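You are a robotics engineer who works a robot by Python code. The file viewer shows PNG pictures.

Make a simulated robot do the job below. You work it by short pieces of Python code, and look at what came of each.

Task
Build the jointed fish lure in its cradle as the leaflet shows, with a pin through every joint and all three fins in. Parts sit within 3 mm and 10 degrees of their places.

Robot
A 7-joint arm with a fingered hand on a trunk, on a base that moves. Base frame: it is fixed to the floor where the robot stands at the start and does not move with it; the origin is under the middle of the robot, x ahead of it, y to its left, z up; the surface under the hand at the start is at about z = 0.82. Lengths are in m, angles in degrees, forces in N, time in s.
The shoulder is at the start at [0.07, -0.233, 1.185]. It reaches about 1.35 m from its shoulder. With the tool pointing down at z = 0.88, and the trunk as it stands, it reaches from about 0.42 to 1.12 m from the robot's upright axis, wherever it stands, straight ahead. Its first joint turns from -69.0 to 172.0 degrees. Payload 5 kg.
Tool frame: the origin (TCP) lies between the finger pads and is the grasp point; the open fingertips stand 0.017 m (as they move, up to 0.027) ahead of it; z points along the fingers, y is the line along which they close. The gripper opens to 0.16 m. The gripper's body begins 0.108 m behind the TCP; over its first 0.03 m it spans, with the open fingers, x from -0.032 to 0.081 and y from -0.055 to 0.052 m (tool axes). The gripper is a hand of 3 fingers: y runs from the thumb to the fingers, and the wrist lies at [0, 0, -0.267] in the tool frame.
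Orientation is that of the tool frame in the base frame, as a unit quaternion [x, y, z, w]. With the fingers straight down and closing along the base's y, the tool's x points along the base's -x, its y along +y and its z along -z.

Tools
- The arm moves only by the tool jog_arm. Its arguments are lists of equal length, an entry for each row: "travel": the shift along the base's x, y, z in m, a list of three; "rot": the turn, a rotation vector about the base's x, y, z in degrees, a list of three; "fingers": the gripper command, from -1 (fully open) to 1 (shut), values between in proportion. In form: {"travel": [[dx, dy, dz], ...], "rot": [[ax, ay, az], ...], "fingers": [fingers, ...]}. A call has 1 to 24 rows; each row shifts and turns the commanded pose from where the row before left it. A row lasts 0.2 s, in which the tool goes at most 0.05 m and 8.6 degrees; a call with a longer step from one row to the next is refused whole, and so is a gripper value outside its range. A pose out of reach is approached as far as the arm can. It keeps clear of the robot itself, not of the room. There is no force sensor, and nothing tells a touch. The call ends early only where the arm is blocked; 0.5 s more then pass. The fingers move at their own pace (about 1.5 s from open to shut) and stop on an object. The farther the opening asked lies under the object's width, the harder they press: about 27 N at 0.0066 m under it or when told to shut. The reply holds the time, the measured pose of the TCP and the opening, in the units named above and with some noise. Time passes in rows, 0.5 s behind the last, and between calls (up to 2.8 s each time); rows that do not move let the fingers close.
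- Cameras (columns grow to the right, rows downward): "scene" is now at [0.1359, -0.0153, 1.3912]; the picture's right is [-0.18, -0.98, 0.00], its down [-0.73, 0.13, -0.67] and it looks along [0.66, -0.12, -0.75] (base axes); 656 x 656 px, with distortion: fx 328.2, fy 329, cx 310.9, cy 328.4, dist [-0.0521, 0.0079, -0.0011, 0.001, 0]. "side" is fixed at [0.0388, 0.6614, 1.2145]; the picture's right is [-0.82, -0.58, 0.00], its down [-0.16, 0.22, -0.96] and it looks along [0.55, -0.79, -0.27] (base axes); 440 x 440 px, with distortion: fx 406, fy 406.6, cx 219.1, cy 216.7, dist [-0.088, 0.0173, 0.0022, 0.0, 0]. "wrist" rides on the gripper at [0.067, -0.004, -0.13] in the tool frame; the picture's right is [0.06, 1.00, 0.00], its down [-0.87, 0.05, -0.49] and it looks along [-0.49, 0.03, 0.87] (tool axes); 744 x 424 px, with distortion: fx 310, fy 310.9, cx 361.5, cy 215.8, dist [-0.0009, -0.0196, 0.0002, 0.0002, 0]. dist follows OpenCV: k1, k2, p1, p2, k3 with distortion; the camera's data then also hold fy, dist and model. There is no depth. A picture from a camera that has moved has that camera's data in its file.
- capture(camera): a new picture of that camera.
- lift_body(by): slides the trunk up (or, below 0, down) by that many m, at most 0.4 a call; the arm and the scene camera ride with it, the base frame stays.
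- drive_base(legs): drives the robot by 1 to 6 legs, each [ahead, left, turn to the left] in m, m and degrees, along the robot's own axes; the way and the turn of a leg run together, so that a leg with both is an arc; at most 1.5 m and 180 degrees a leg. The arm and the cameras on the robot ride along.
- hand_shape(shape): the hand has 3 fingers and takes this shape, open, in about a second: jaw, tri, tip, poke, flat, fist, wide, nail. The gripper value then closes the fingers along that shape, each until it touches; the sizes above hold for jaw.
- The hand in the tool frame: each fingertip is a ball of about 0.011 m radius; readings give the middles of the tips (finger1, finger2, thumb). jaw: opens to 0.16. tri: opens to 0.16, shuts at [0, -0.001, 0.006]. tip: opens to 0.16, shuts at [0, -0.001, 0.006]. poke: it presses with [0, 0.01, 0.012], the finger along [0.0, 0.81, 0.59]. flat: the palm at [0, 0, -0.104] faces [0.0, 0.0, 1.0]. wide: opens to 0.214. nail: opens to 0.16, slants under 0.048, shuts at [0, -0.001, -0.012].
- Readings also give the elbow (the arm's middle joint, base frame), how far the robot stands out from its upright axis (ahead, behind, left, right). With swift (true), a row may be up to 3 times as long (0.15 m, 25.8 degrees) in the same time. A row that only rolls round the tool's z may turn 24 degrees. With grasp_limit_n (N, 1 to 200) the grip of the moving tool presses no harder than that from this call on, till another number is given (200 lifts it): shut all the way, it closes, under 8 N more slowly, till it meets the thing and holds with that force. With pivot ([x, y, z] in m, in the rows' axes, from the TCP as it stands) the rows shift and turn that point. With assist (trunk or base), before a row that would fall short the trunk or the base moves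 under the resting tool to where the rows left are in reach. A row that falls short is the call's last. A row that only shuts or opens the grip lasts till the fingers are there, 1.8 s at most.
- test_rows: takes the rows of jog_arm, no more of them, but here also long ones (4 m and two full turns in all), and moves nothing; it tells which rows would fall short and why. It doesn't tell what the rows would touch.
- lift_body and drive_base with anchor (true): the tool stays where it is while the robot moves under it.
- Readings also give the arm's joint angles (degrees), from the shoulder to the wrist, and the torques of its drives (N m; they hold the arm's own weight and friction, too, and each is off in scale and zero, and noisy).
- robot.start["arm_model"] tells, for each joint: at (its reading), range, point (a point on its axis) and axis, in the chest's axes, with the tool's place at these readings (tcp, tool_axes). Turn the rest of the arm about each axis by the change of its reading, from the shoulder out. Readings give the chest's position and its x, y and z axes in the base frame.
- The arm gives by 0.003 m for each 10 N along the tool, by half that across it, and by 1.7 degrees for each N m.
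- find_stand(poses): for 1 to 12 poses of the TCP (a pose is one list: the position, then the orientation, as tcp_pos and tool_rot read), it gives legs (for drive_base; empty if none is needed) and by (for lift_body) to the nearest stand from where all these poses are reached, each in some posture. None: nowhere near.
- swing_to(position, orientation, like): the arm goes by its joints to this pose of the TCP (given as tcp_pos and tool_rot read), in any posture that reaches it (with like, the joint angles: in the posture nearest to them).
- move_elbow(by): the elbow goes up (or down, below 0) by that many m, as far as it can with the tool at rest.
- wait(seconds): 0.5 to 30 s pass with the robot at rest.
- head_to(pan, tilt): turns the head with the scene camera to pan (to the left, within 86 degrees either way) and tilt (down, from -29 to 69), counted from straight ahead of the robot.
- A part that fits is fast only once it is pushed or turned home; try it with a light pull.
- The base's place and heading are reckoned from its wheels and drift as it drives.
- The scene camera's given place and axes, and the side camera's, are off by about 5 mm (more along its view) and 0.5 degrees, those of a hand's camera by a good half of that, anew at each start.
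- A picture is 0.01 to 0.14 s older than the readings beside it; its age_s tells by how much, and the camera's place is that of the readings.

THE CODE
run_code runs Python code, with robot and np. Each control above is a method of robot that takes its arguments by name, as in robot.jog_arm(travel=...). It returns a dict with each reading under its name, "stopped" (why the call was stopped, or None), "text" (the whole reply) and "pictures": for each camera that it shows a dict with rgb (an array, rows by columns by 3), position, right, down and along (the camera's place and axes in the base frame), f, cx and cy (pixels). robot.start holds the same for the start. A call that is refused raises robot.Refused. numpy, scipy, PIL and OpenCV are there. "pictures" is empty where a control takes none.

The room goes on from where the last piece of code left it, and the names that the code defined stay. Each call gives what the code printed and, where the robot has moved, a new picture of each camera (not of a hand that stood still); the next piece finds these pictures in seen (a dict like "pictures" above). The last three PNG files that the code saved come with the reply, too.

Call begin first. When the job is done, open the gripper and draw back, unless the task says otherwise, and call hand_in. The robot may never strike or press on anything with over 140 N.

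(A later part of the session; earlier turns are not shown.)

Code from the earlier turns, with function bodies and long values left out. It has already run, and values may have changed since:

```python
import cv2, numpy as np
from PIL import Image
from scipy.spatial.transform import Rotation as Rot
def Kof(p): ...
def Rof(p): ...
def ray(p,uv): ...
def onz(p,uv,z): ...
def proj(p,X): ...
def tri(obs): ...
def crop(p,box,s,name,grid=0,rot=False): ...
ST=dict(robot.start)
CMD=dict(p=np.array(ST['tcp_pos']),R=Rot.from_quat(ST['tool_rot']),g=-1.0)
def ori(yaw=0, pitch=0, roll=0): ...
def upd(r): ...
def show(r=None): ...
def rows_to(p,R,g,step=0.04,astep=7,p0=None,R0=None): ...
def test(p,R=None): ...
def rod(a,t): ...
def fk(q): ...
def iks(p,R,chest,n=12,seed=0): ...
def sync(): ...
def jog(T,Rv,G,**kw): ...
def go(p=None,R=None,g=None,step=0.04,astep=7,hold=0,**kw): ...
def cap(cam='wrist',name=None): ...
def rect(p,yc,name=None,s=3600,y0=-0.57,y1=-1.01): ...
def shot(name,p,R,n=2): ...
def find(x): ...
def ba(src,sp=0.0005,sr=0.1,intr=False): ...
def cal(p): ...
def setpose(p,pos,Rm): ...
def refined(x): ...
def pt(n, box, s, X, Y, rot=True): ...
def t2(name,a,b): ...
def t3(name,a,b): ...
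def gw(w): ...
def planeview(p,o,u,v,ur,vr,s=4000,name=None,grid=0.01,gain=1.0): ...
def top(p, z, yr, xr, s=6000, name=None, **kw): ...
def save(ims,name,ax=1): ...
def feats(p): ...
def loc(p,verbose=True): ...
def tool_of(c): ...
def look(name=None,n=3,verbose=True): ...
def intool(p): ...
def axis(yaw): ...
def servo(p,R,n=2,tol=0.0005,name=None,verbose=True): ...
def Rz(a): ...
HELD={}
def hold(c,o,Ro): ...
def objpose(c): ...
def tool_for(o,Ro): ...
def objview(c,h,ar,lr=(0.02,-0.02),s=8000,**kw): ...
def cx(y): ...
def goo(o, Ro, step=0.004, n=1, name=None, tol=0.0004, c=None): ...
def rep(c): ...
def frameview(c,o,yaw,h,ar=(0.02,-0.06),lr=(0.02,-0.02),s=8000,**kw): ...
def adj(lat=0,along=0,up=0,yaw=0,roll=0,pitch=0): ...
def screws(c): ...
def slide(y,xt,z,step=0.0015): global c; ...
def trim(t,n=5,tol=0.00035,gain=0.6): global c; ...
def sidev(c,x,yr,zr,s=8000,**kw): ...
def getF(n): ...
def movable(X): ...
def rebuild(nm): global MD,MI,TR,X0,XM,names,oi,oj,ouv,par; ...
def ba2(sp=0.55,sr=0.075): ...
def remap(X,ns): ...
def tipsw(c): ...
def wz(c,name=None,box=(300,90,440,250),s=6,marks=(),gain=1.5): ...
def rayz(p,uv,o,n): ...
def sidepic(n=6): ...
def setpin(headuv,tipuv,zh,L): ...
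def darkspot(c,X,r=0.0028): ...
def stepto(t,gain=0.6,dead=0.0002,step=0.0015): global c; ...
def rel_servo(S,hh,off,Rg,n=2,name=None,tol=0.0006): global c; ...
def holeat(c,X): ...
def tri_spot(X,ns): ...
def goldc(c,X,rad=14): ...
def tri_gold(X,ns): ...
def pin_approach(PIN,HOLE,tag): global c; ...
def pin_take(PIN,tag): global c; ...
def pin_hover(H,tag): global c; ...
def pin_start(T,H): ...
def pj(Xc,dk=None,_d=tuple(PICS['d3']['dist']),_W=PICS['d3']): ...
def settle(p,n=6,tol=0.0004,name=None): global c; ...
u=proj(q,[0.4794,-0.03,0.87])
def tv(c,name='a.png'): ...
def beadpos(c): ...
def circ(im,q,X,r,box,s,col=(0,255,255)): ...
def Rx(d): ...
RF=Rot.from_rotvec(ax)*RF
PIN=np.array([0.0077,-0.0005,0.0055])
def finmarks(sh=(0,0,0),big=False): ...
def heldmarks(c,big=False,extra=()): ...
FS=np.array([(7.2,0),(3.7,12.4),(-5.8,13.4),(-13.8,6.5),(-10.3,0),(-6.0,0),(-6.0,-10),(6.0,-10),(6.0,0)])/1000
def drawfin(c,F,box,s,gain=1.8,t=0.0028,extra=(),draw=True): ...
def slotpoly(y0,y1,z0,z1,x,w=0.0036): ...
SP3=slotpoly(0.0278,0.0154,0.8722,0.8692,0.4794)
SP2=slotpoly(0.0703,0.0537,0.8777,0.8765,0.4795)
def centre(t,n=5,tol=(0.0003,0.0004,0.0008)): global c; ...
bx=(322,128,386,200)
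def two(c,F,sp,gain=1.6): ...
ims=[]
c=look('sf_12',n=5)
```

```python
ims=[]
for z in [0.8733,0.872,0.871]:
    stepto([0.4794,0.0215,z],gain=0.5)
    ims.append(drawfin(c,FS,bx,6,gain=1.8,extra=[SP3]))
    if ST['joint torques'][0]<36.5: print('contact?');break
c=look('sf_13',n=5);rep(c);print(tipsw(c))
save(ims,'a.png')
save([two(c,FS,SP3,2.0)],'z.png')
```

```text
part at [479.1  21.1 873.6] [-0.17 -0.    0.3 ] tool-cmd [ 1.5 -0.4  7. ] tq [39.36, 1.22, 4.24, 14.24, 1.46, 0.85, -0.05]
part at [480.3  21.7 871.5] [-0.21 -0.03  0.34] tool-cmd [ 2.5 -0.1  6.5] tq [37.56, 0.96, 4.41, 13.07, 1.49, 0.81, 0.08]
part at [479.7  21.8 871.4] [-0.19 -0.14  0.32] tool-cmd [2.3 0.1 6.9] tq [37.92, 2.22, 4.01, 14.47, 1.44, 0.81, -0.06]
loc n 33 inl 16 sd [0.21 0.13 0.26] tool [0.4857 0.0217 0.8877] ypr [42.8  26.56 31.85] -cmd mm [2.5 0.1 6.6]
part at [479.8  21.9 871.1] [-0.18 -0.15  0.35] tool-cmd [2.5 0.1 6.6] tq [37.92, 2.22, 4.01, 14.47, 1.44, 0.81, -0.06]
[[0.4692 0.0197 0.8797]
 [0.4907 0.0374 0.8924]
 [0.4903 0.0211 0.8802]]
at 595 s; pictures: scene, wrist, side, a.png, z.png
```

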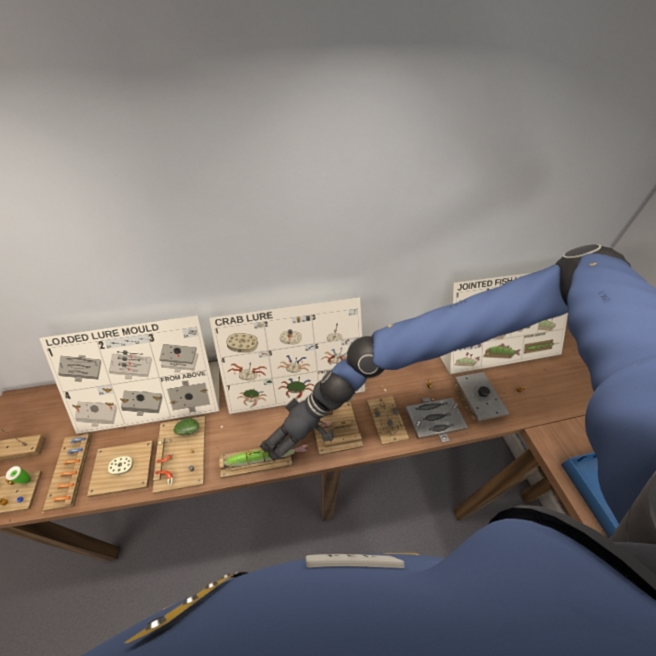

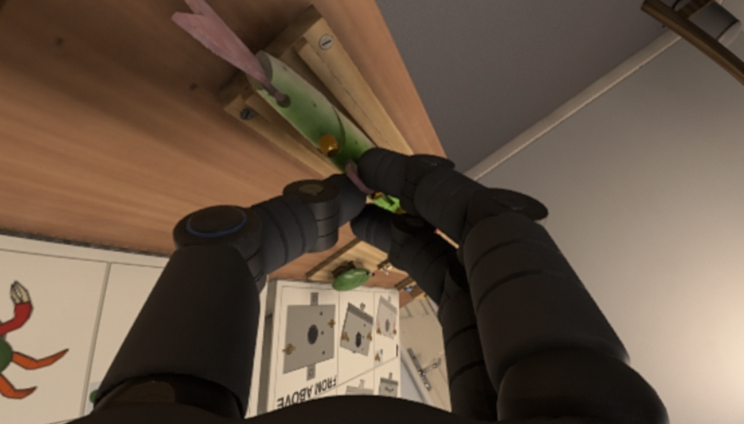

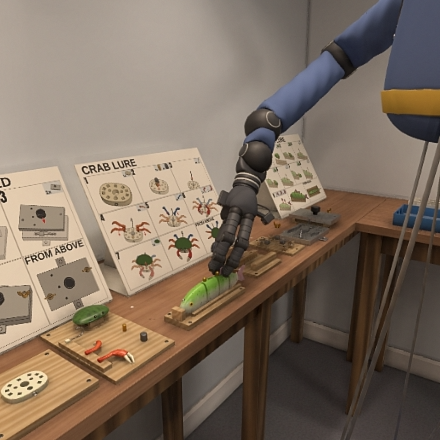

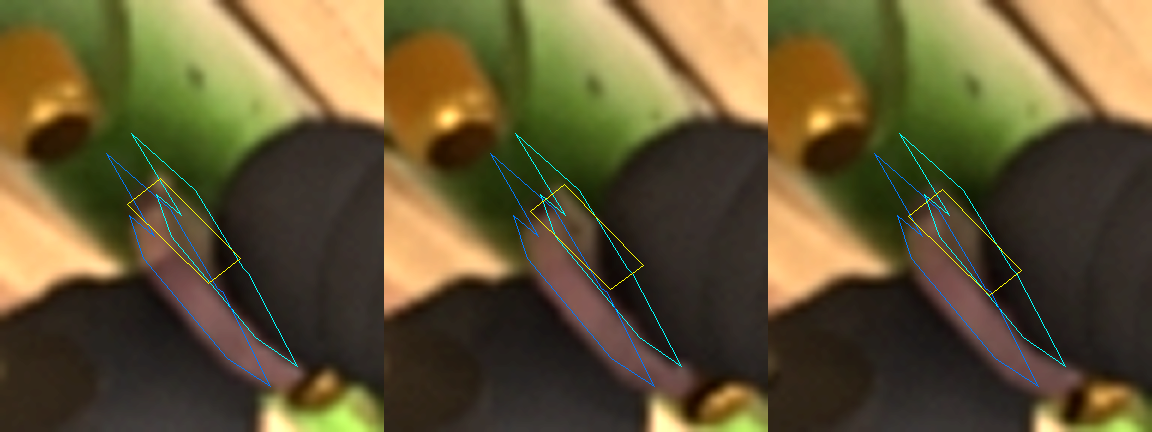

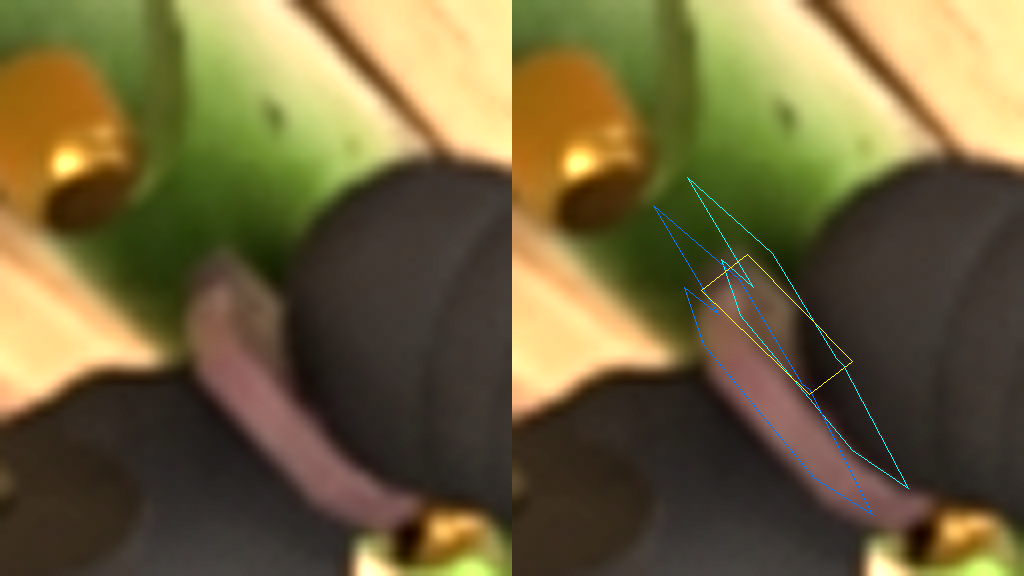

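```python
go(g=gw(0.008),hold=4)
c=look('sf_14',n=4);print(tipsw(c),ST['joint torques'])
a=two(c,FS,SP3,2.0)
go(CMD['p']+[0,0,0.03],step=0.005,hold=1)
c=look('sf_15',n=5)
hold(c,[0.4794,0.0216,0.873],Rot.identity())
bx2=(300,90,380,180)
b=np.concatenate([drawfin(c,FS,bx2,6,gain=1.5,draw=False),drawfin(c,FS,bx2,6,gain=1.5,extra=[SP3])],1)
Image.fromarray(a).save('a.png');Image.fromarray(b).save('z.png')
q=sidepic(8)
Image.fromarray(crop(q,(int(u[0])-50,int(u[1])-25,int(u[0])+25,int(u[1])+35),11,None)).save('s.png')
```

```text
loc n 38 inl 18 sd [0.17 0.13 0.21] tool [0.4854 0.0217 0.8876] ypr [42.76 26.53 31.86] -cmd mm [2.2 0.2 6.6]
[[0.4645 0.0227 0.8835]
 [0.4842 0.0413 0.8968]
 [0.4972 0.0179 0.8758]] [39.86, 2.65, 4.38, 14.64, 1.68, 1.11, 0.02]
loc n 70 inl 47 sd [0.24 0.15 0.25] tool [0.484  0.0217 0.919 ] ypr [42.74 26.41 31.89] -cmd mm [0.7 0.1 8. ]
at 602 s; pictures: scene, wrist, side, a.png, z.png, s.png
```

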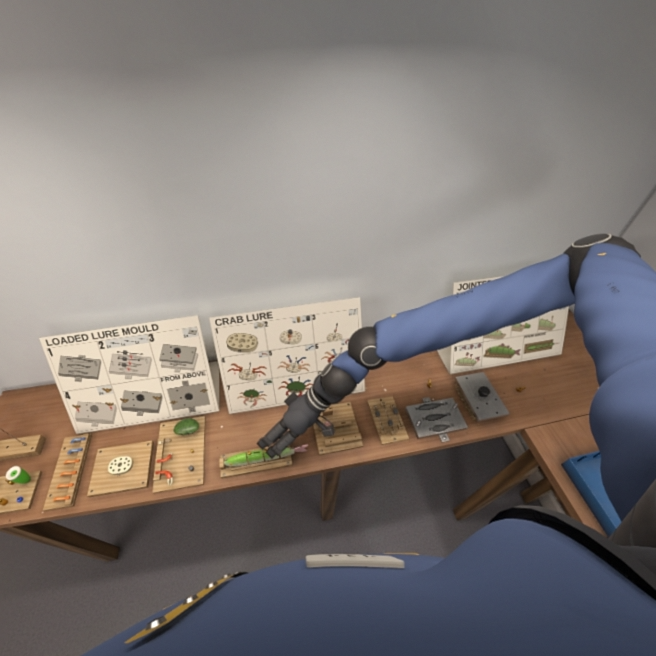

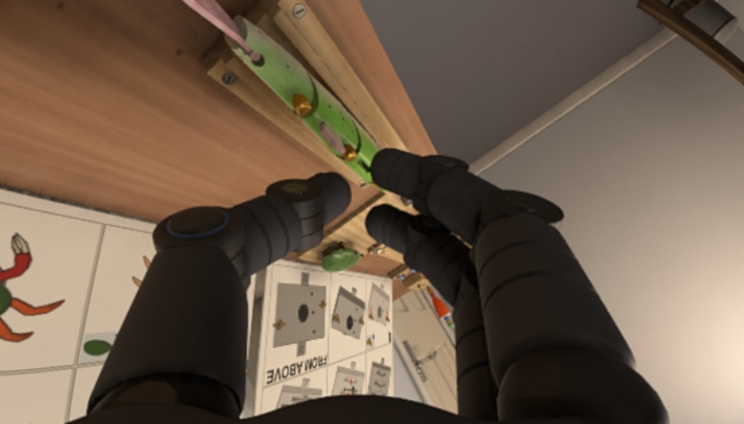

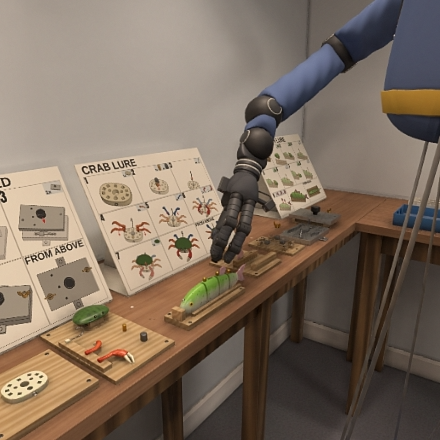

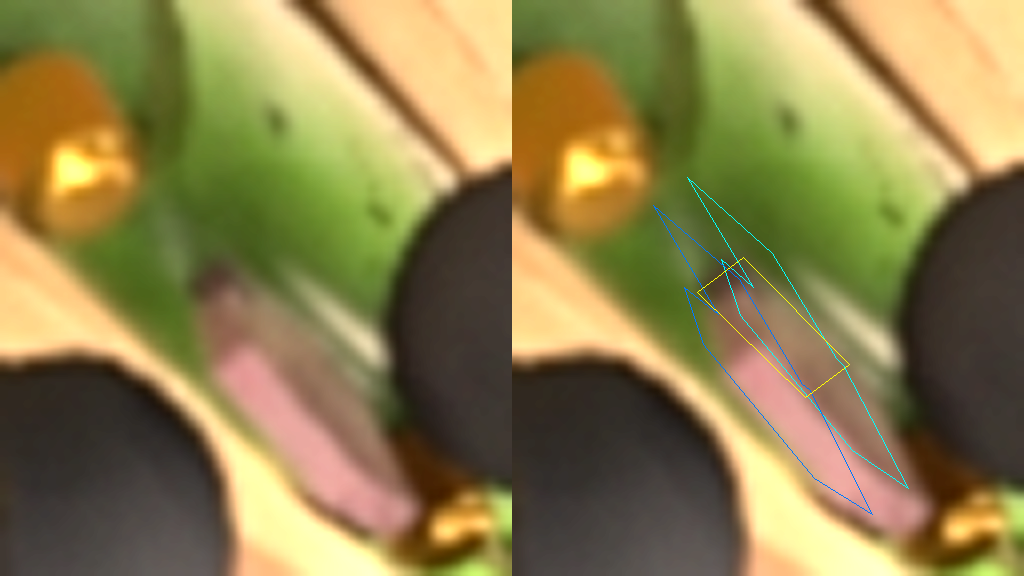

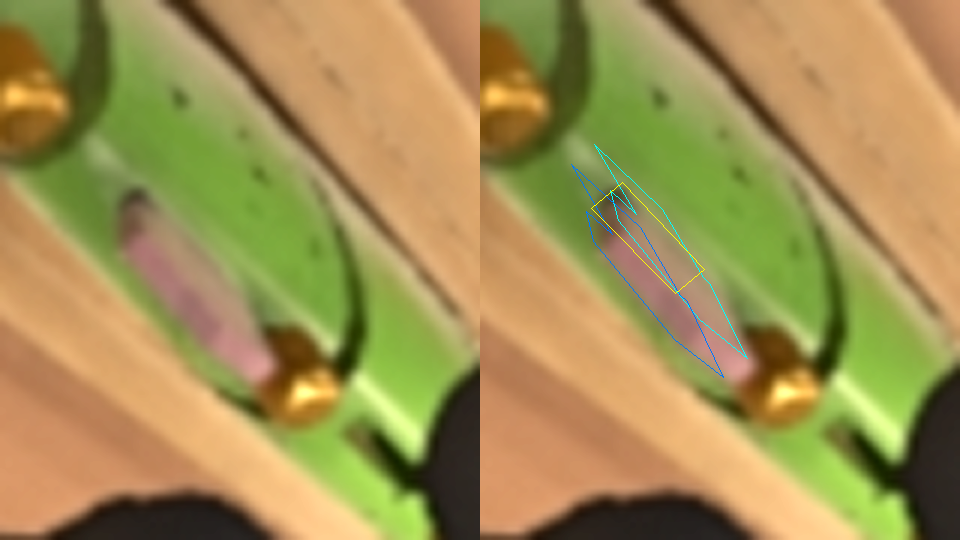

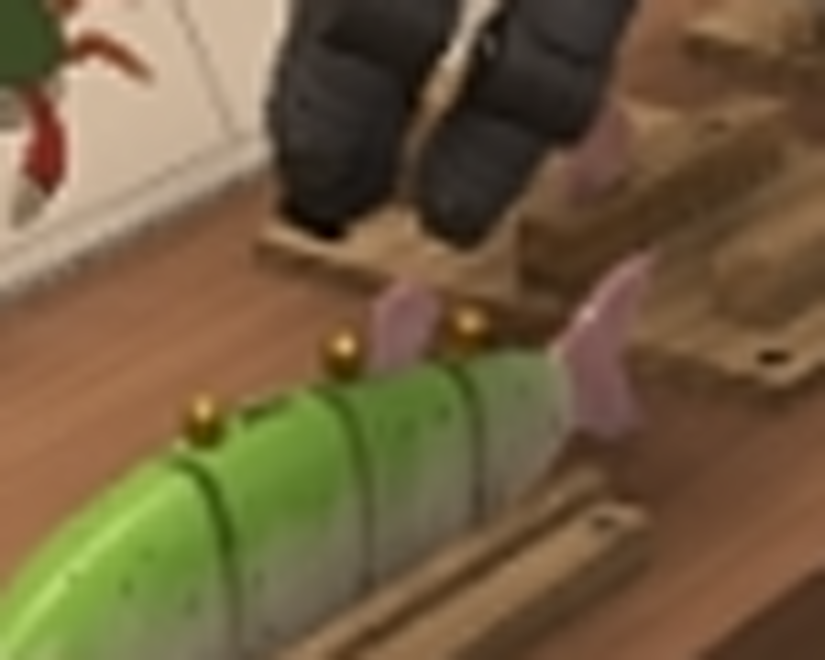

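```python
RB=Rx(-13)*RF
GB=np.array([0.5335,-0.1345,0.860])
pg=GB-RB.apply(PIN)
go(CMD['p']+[0,0,0.025],step=0.01)
go(pg+[-0.001,-0.001,0.065],RB,g=gw(0.006),step=0.015,hold=2)
c=look('bf_0')
go(CMD['p']+(pg+[0,0,0.028]-c['T']),step=0.01,hold=1)
c=servo(pg+[0,0,0.028],RB,n=1,name='bf_1');print(tipsw(c),c['position'],ST['joint torques'])
wz(c,'z.png',box=(290,70,450,250),s=5,marks=finmarks(big=True))
```

```text
loc n 246 inl 147 sd [0.18 0.09 0.13] tool [ 0.5378 -0.1305  0.9389] ypr [47.34 18.7  20.42] -cmd mm [0.4 1.8 6.4]
 servo err mm [-0.41  1.91  2.44] deg [-0.29  0.13  0.36]
 servo err mm [-1.02 -0.14 -0.66] deg [ 0.14 -0.01 -0.13]
[[ 0.5192 -0.1319  0.89  ]
 [ 0.5377 -0.11    0.9005]
 [ 0.5505 -0.1375  0.8868]] [ 0.5065 -0.2427  0.9947] [40.05, 1.96, 4.58, 12.21, 1.3, 0.96, -0.15]
at 608 s; pictures: scene, wrist, side, z.png
```

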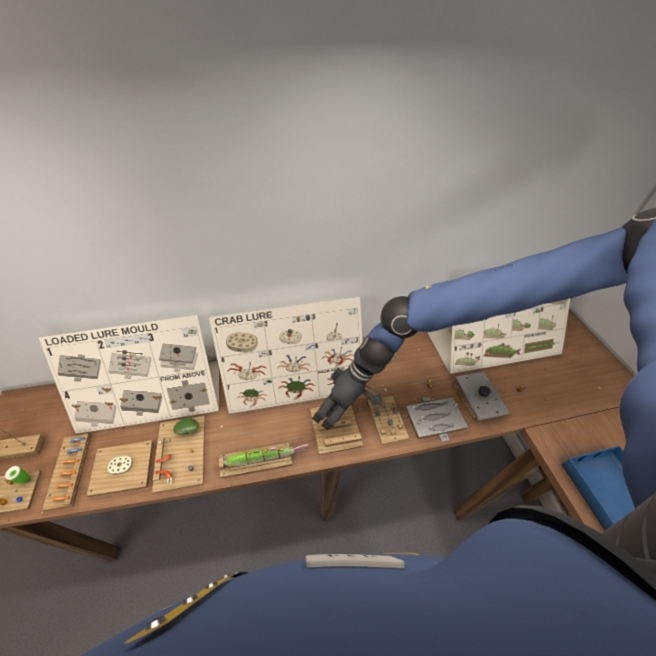

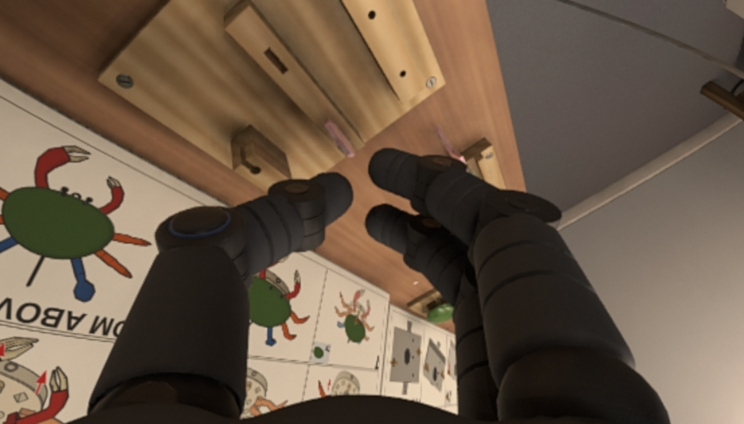

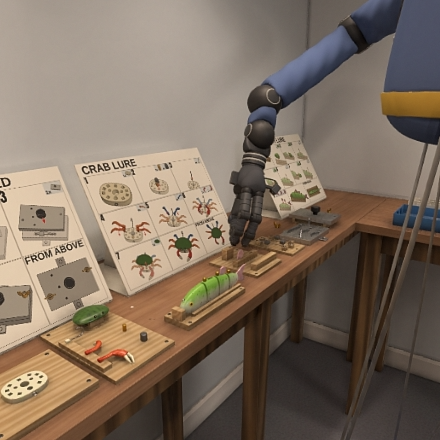

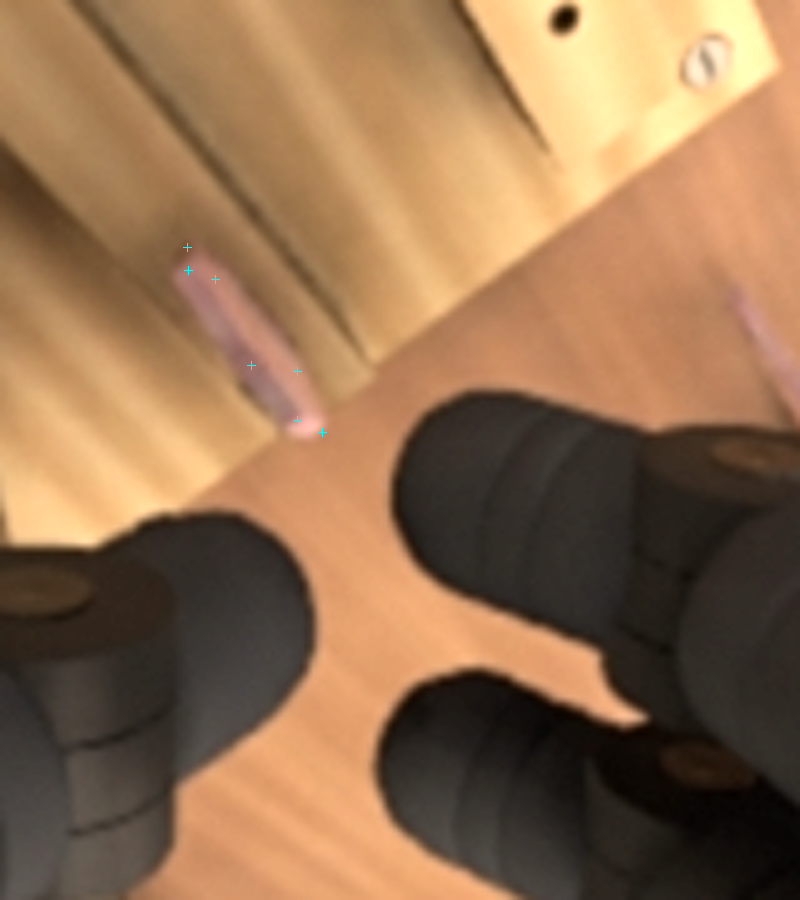

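```python
pg=pg+[0.0005,0,0]
go(CMD['p']+(pg+[0,0,0.010]-c['T']),step=0.005,hold=1)
c=servo(pg+[0,0,0.010],RB,n=1);print(ST['joint torques'])
go(CMD['p']+(pg+[0,0,0.002]-c['T']),step=0.002,hold=1)
settle(pg,n=5,tol=0.0005,name='bf_2');print(tipsw(c),ST['joint torques'],(pg-c['T'])*1000)
wz(c,'z.png',box=(290,110,430,250),s=6,marks=finmarks(big=True))
```

```text
servo err mm [-0.14  0.81 -0.45] deg [ 0.17 -0.03 -0.12]
 servo err mm [-0.36  0.58 -0.37] deg [ 0.17 -0.01 -0.13]
[39.46, 0.09, 4.69, 11.32, 1.08, 0.95, -0.16]
 err [ 1.33  0.25 -2.47] 39.99
 err [ 0.7  -1.   -0.62] 39.15
 err [-1.    0.03 -0.04] 40.17
 err [-0.26 -0.66 -0.77] 40.09
 err [-0.25  0.41  1.07] 39.33
[[ 0.519  -0.1323  0.8611]
 [ 0.5376 -0.1104  0.8716]
 [ 0.5503 -0.1379  0.8579]] [40.09, 2.46, 4.21, 10.86, 1.27, 0.77, -0.09] [-0.3589  0.2353  0.2257]
at 614 s; pictures: scene, wrist, side, z.png
```

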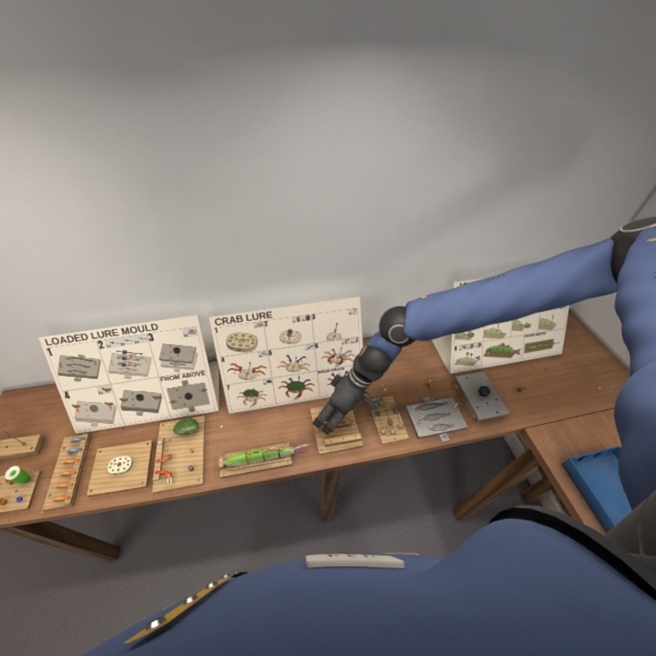

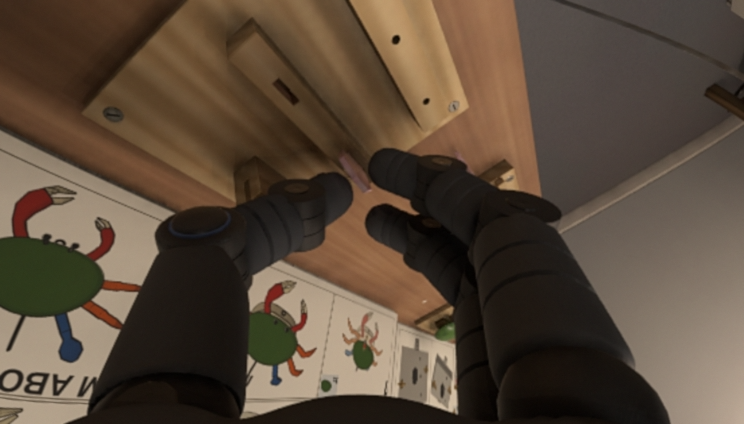

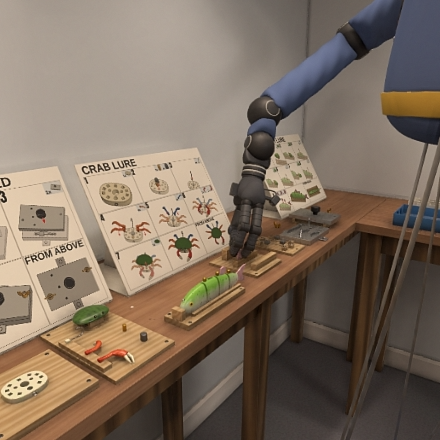

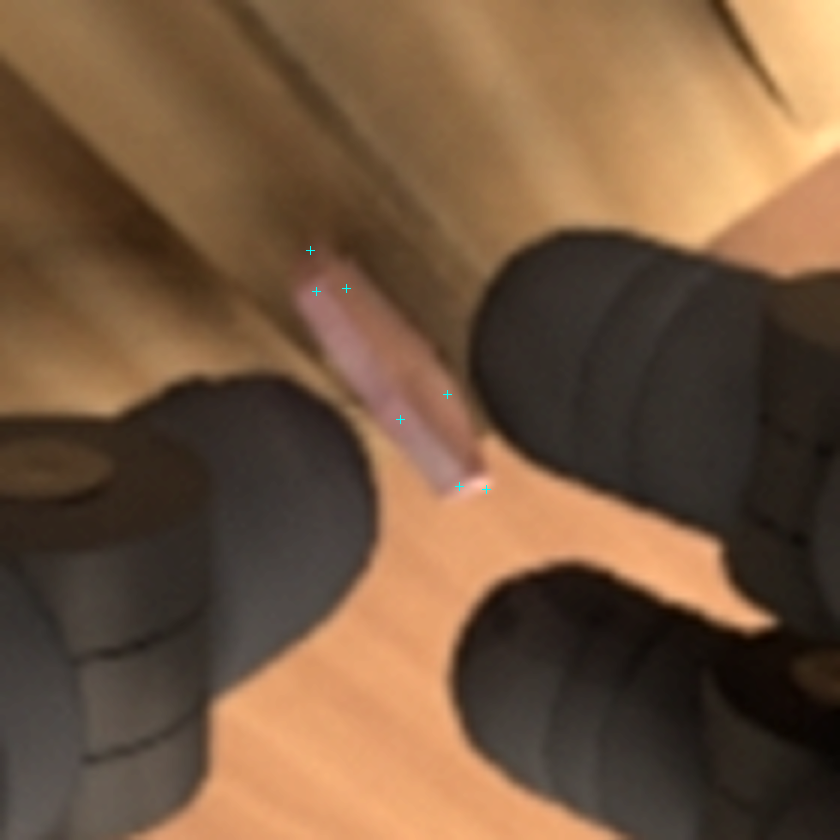

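```python
go(g=1,hold=8,grasp_limit_n=6)
c=look('bf_3',n=4);print(ST['fingertips'],tipsw(c),ST['joint torques'])
BO=np.array([0.5335,-0.1322,0.846])
hold(c,BO,Rot.identity())
FB=np.array([(9.0,0),(6.7,14.3),(-1.8,20),(-9.8,18),(-17.1,8.5),(-13.8,0),(-8.0,0),(-8.0,-9.7),(8.0,-9.7),(8.0,0)])/1000
bx=(316,126,386,204)
a=np.concatenate([drawfin(c,FB,bx,7,draw=False),drawfin(c,FB,bx,7)],1)
go(CMD['p']+[0,0,0.006],step=0.0015,hold=1);c=look('bf_4',n=3);rep(c)
go(CMD['p']+[0,0,0.018],step=0.002,hold=1);c=look('bf_5',n=6);rep(c);print(ST['fingertips'])
b=np.concatenate([drawfin(c,FB,bx,7,draw=False),drawfin(c,FB,bx,7)],1)
save([a,b],'z.png',0)
```

```text
loc n 118 inl 62 sd [0.19 0.09 0.17] tool [ 0.5393 -0.1315  0.8671] ypr [47.93 18.23 20.23] -cmd mm [ 2.4 -0.4  5.1]
[[0.0145, 0.0078, 0.0068], [-0.0153, 0.0063, 0.0049], [-0.001, -0.008, 0.0036]] [[ 0.5237 -0.1344  0.8591]
 [ 0.5439 -0.1151  0.8696]
 [ 0.5459 -0.1336  0.8616]] [39.86, 1.86, 5.21, 11.74, 1.1, 0.91, 0.07]
loc n 105 inl 51 sd [0.2  0.09 0.2 ] tool [ 0.5379 -0.1314  0.8729] ypr [47.85 18.19 20.25] -cmd mm [ 0.9 -0.4  5. ]
part at [ 532.  -132.1  851.9] [-0.08  0.03 -0.02] tool-cmd [ 0.9 -0.4  5. ] tq [40.79, 1.07, 4.76, 12.4, 1.25, 0.93, -0.31]
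loc n 154 inl 77 sd [0.18 0.09 0.16] tool [ 0.5384 -0.1317  0.8914] ypr [47.92 18.21 20.24] -cmd mm [ 1.5 -0.6  5.5]
part at [ 532.6 -132.3  870.3] [-0.01  0.02 -0.01] tool-cmd [ 1.5 -0.6  5.5] tq [40.19, 1.34, 4.43, 12.34, 1.05, 0.96, -0.11]
[[0.0145, 0.0078, 0.0068], [-0.0153, 0.0063, 0.0049], [-0.001, -0.008, 0.0036]]
at 620 s; pictures: scene, wrist, side, z.png
```

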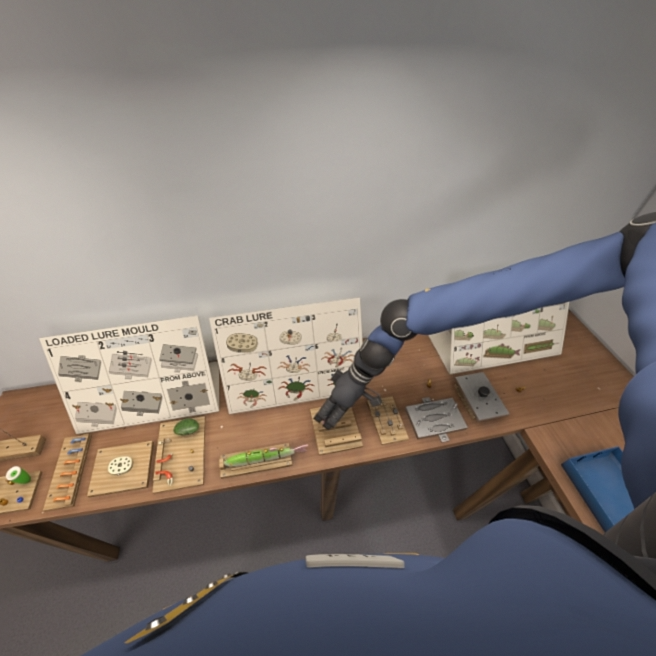

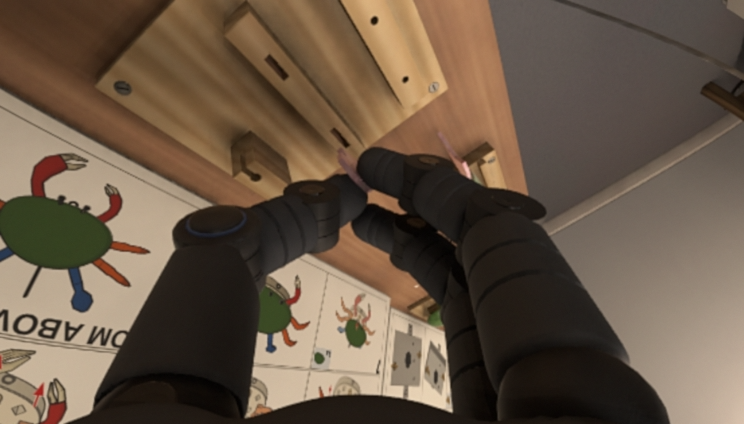

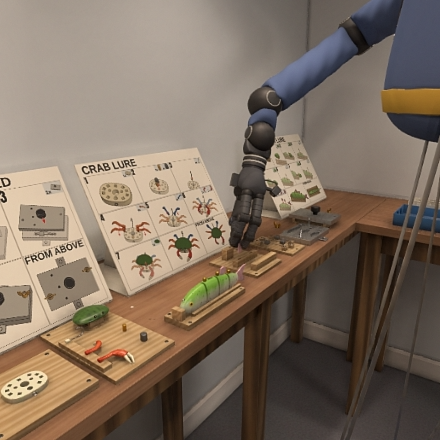

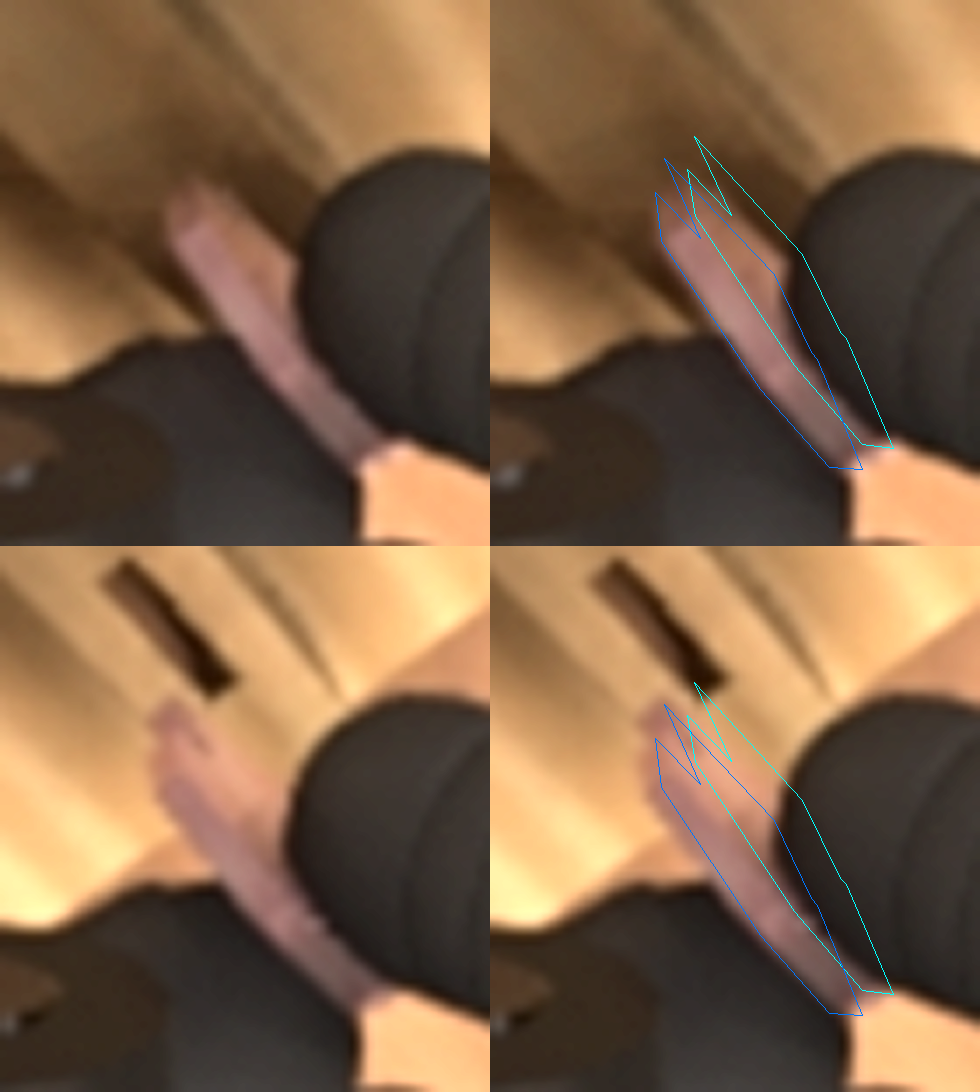

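```python
go(CMD['p']+[0,0,0.05],step=0.008)
o,_=objpose(c)
go(CMD['p']+np.array([0.385,-0.07,0.935])-(o+[0,0,0.05]),step=0.012,hold=1)
c=look('bf_6',n=10);rep(c)
box=(325,136,385,202)
im=drawfin(c,FB,box,12,gain=2.0,draw=False)
for gx in range(0,im.shape[1],100):
    for gy in range(0,im.shape[0],100): cv2.drawMarker(im,(gx,gy),(0,255,0),cv2.MARKER_CROSS,5,1)
save([im,drawfin(c,FB,box,12,gain=2.0)],'z.png')
```

```text
loc n 154 inl 87 sd [0.23 0.16 0.3 ] tool [ 0.3927 -0.0664  0.9549] ypr [47.96 18.21 20.22] -cmd mm [3.4 2.4 4.3]
part at [386.9 -67.1 933.9] [ 0.03  0.   -0.02] tool-cmd [3.4 2.4 4.3] tq [35.86, 0.39, 3.41, 15.09, 1.18, 0.74, -0.28]
at 625 s; pictures: scene, wrist, side, z.png
```

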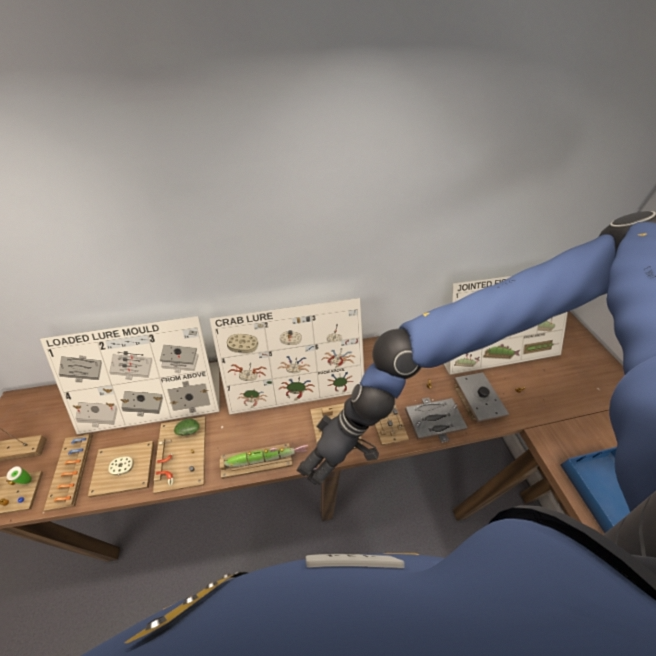

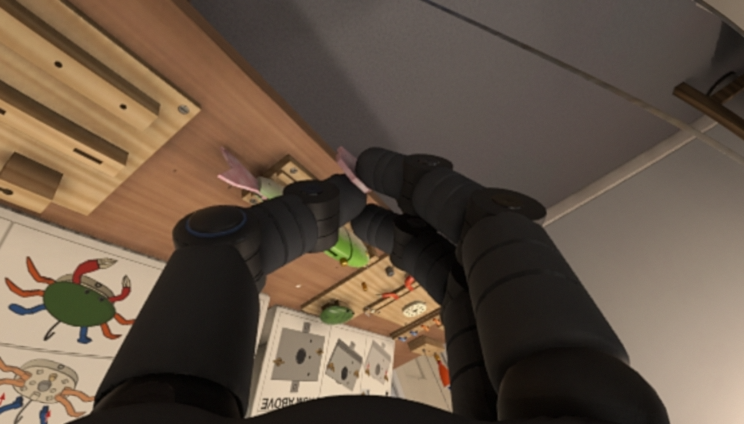

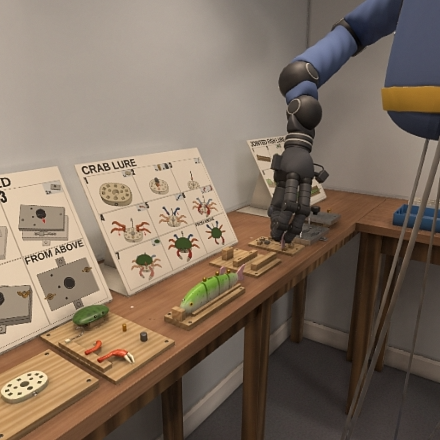

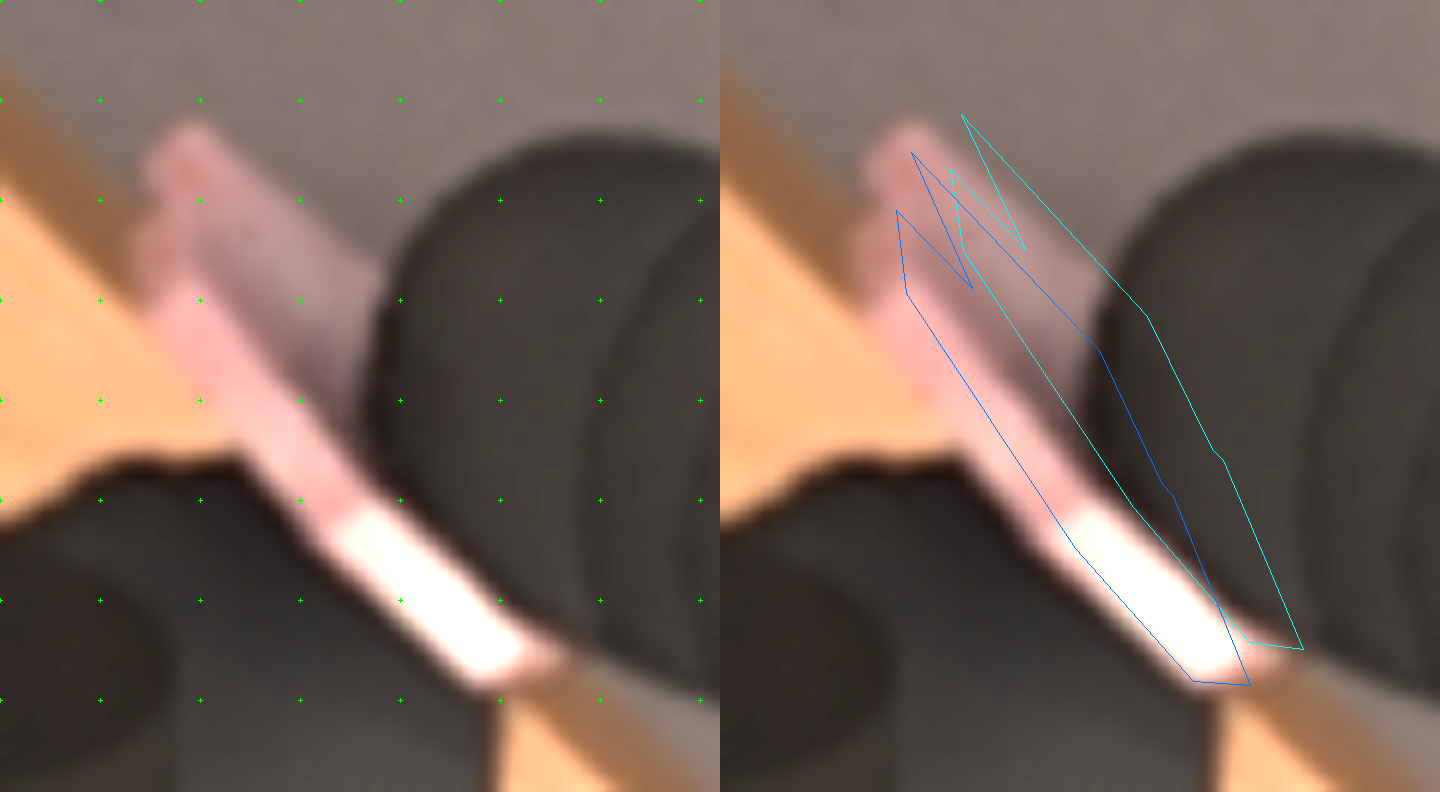

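```python
from scipy.optimize import least_squares
import copy
H0=copy.deepcopy(HELD)
o,Ro=objpose(c)
def zp(X,box,s): uu=proj(c,X);return np.array([(uu[0]-box[0]+.5)*s,(uu[1]-box[1]+.5)*s])
obs=[((0,-8.0,-9.7),(166,138),5),((0,-13.8,0),(157,220),8),((0,-17.1,8.5),(168,292),10),((0,-9.8,18),(347,518),7),((0,-1.8,20),(502,668),6)]
def mdl(v,P): return o+Ro.apply(v[:3]/1000+Rot.from_euler('ZYX',v[3:6],degrees=True).apply(np.array(P)/1000))
def res(v):
    r=[]
    for P,uv,sg in obs: r+=list((zp(mdl(v,P),box,12)-uv)/sg)
    A=zp(mdl(v,(-1.35,-8,-9.7)),box,12);B=zp(mdl(v,(-1.35,8,-9.7)),box,12);n=np.array([-(B-A)[1],(B-A)[0]]);n/=np.linalg.norm(n)
    for uv in [(230,150),(290,205),(340,248)]: r.append(n@(np.array(uv)-A)/5)
    g=Rot.from_euler('ZYX',v[3:6],degrees=True).apply([0,-2.3,14])+v[:3]-[0,-2.3,14]
    r+=[g[1]/0.6,g[2]/0.6,v[5]/2,v[3]/5,v[4]/5]
    return np.array(r)
f=least_squares(res,np.zeros(6));print(f.x.round(2),np.sqrt(np.diag(np.linalg.inv(f.jac.T@f.jac))).round(2),f.fun.round(1))
adj(*f.x)
save([drawfin(c,FB,box,10,gain=2.0,draw=False),drawfin(c,FB,box,10,gain=2.0)],'z.png')
rep(c)
r=robot.wait(seconds=0.5);print(r['fingertips'])
```

```text
[ 0.74 -0.94 -0.23  4.96 -2.   -1.51] [0.16 0.39 0.44 0.98 0.44 0.7 ] [ 0.8  0.8 -0.2 -1.6  0.1  0.2  1.7  2.5 -1.8 -2.1 -0.5  0.   0.1 -1.  -0.3 -0.8  1.  -0.4]
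part at [387.7 -68.  933.6] [ 4.99 -1.99 -1.53] tool-cmd [3.4 2.4 4.3] tq [35.86, 0.39, 3.41, 15.09, 1.18, 0.74, -0.28]
[[0.0152, 0.007, 0.0062], [-0.015, 0.0061, 0.0049], [0.0, -0.0077, 0.0049]]
at 626 s; pictures: scene, wrist, side, z.png
```

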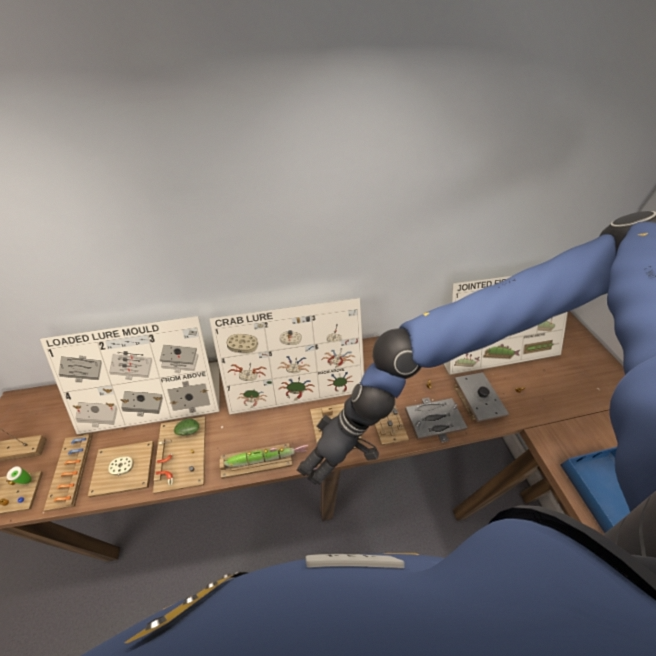

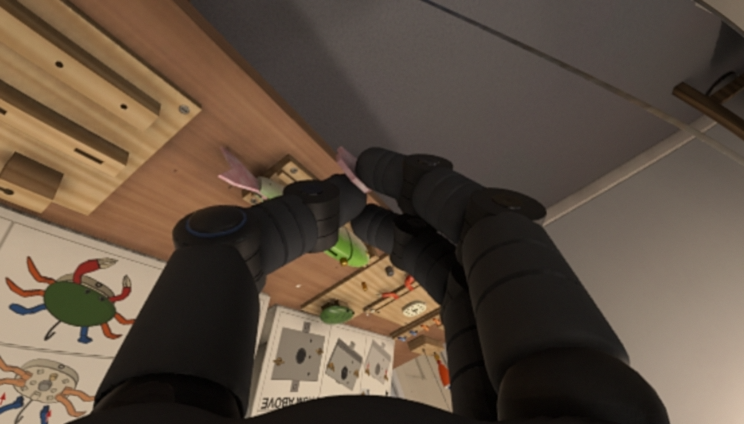

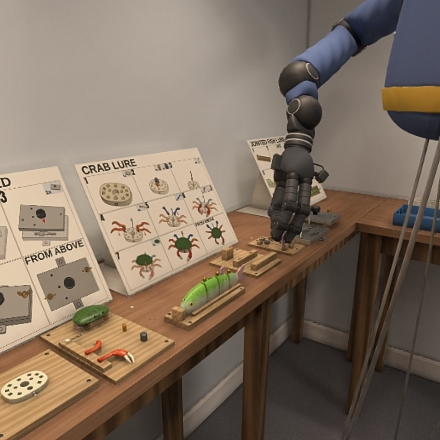

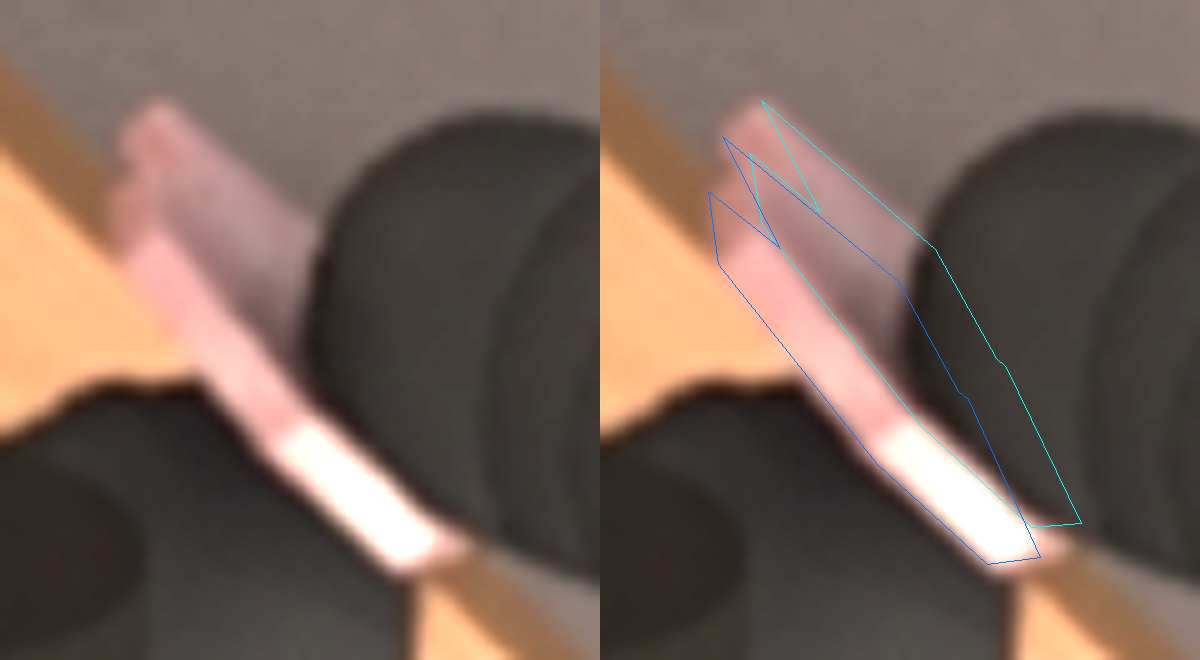

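```python
c=goo([0.4795,0.0,0.935],Rot.identity(),step=0.012,n=1,c=c)
c=goo([0.4795,0.062,0.915],Rot.identity(),step=0.008,n=1,c=c)
c=look('bf_7',n=6);rep(c)
bx=(305,100,395,200)
a=[drawfin(c,FB,bx,6,gain=1.5,draw=False),drawfin(c,FB,bx,6,gain=1.5,extra=[SP2])]
c=goo([0.4795,0.062,0.896],Rot.identity(),step=0.004,n=1,c=c)
c=look('bf_8',n=6);rep(c);print(ST['fingertips'])
b=[drawfin(c,FB,bx,6,gain=1.5,draw=False),drawfin(c,FB,bx,6,gain=1.5,extra=[SP2])]
save([np.concatenate(a,1),np.concatenate(b,1)],'z.png',0)
```

```text
servo err mm [ 1.81  2.56 -0.84] deg [ 0.72  0.92 -1.2 ]
 servo err mm [0.17 1.03 0.72] deg [ 0.    0.42 -0.78]
part at [479.5  -1.1 934.2] [ 0.78 -0.42 -0.01]
 servo err mm [ 0.53 -0.86 -0.81] deg [-0.11 -0.22 -0.23]
 servo err mm [ 0.45 -1.21 -0.35] deg [-0.08  0.12  0.34]
part at [479.1  63.3 915.3] [-0.34 -0.12  0.08]
loc n 127 inl 87 sd [0.25 0.16 0.23] tool [0.4849 0.0638 0.9365] ypr [41.86 17.92 22.79] -cmd mm [0.9 1.2 5.3]
part at [479.1  63.3 915.3] [-0.34 -0.13  0.07] tool-cmd [0.9 1.2 5.3] tq [43.49, -0.44, 5.01, 12.49, 1.57, 0.57, 0.03]
 servo err mm [-1.07  0.21  0.66] deg [-0.07  0.09  0.36]
 servo err mm [-0.52 -0.24  0.49] deg [ 0.32 -0.05 -0.17]
part at [480.   62.1 895.5] [ 0.17  0.05 -0.32]
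loc n 87 inl 57 sd [0.28 0.16 0.27] tool [0.4859 0.0628 0.9166] ypr [42.44 17.53 22.59] -cmd mm [2.2 1.2 4.2]
part at [480.   62.  895.5] [ 0.18  0.04 -0.33] tool-cmd [2.2 1.2 4.2] tq [44.2, -1.65, 5.84, 11.94, 1.44, 0.74, -0.02]
[[0.0152, 0.007, 0.0062], [-0.015, 0.0061, 0.0049], [0.0, -0.0077, 0.0049]]
at 634 s; pictures: scene, wrist, side, z.png
```

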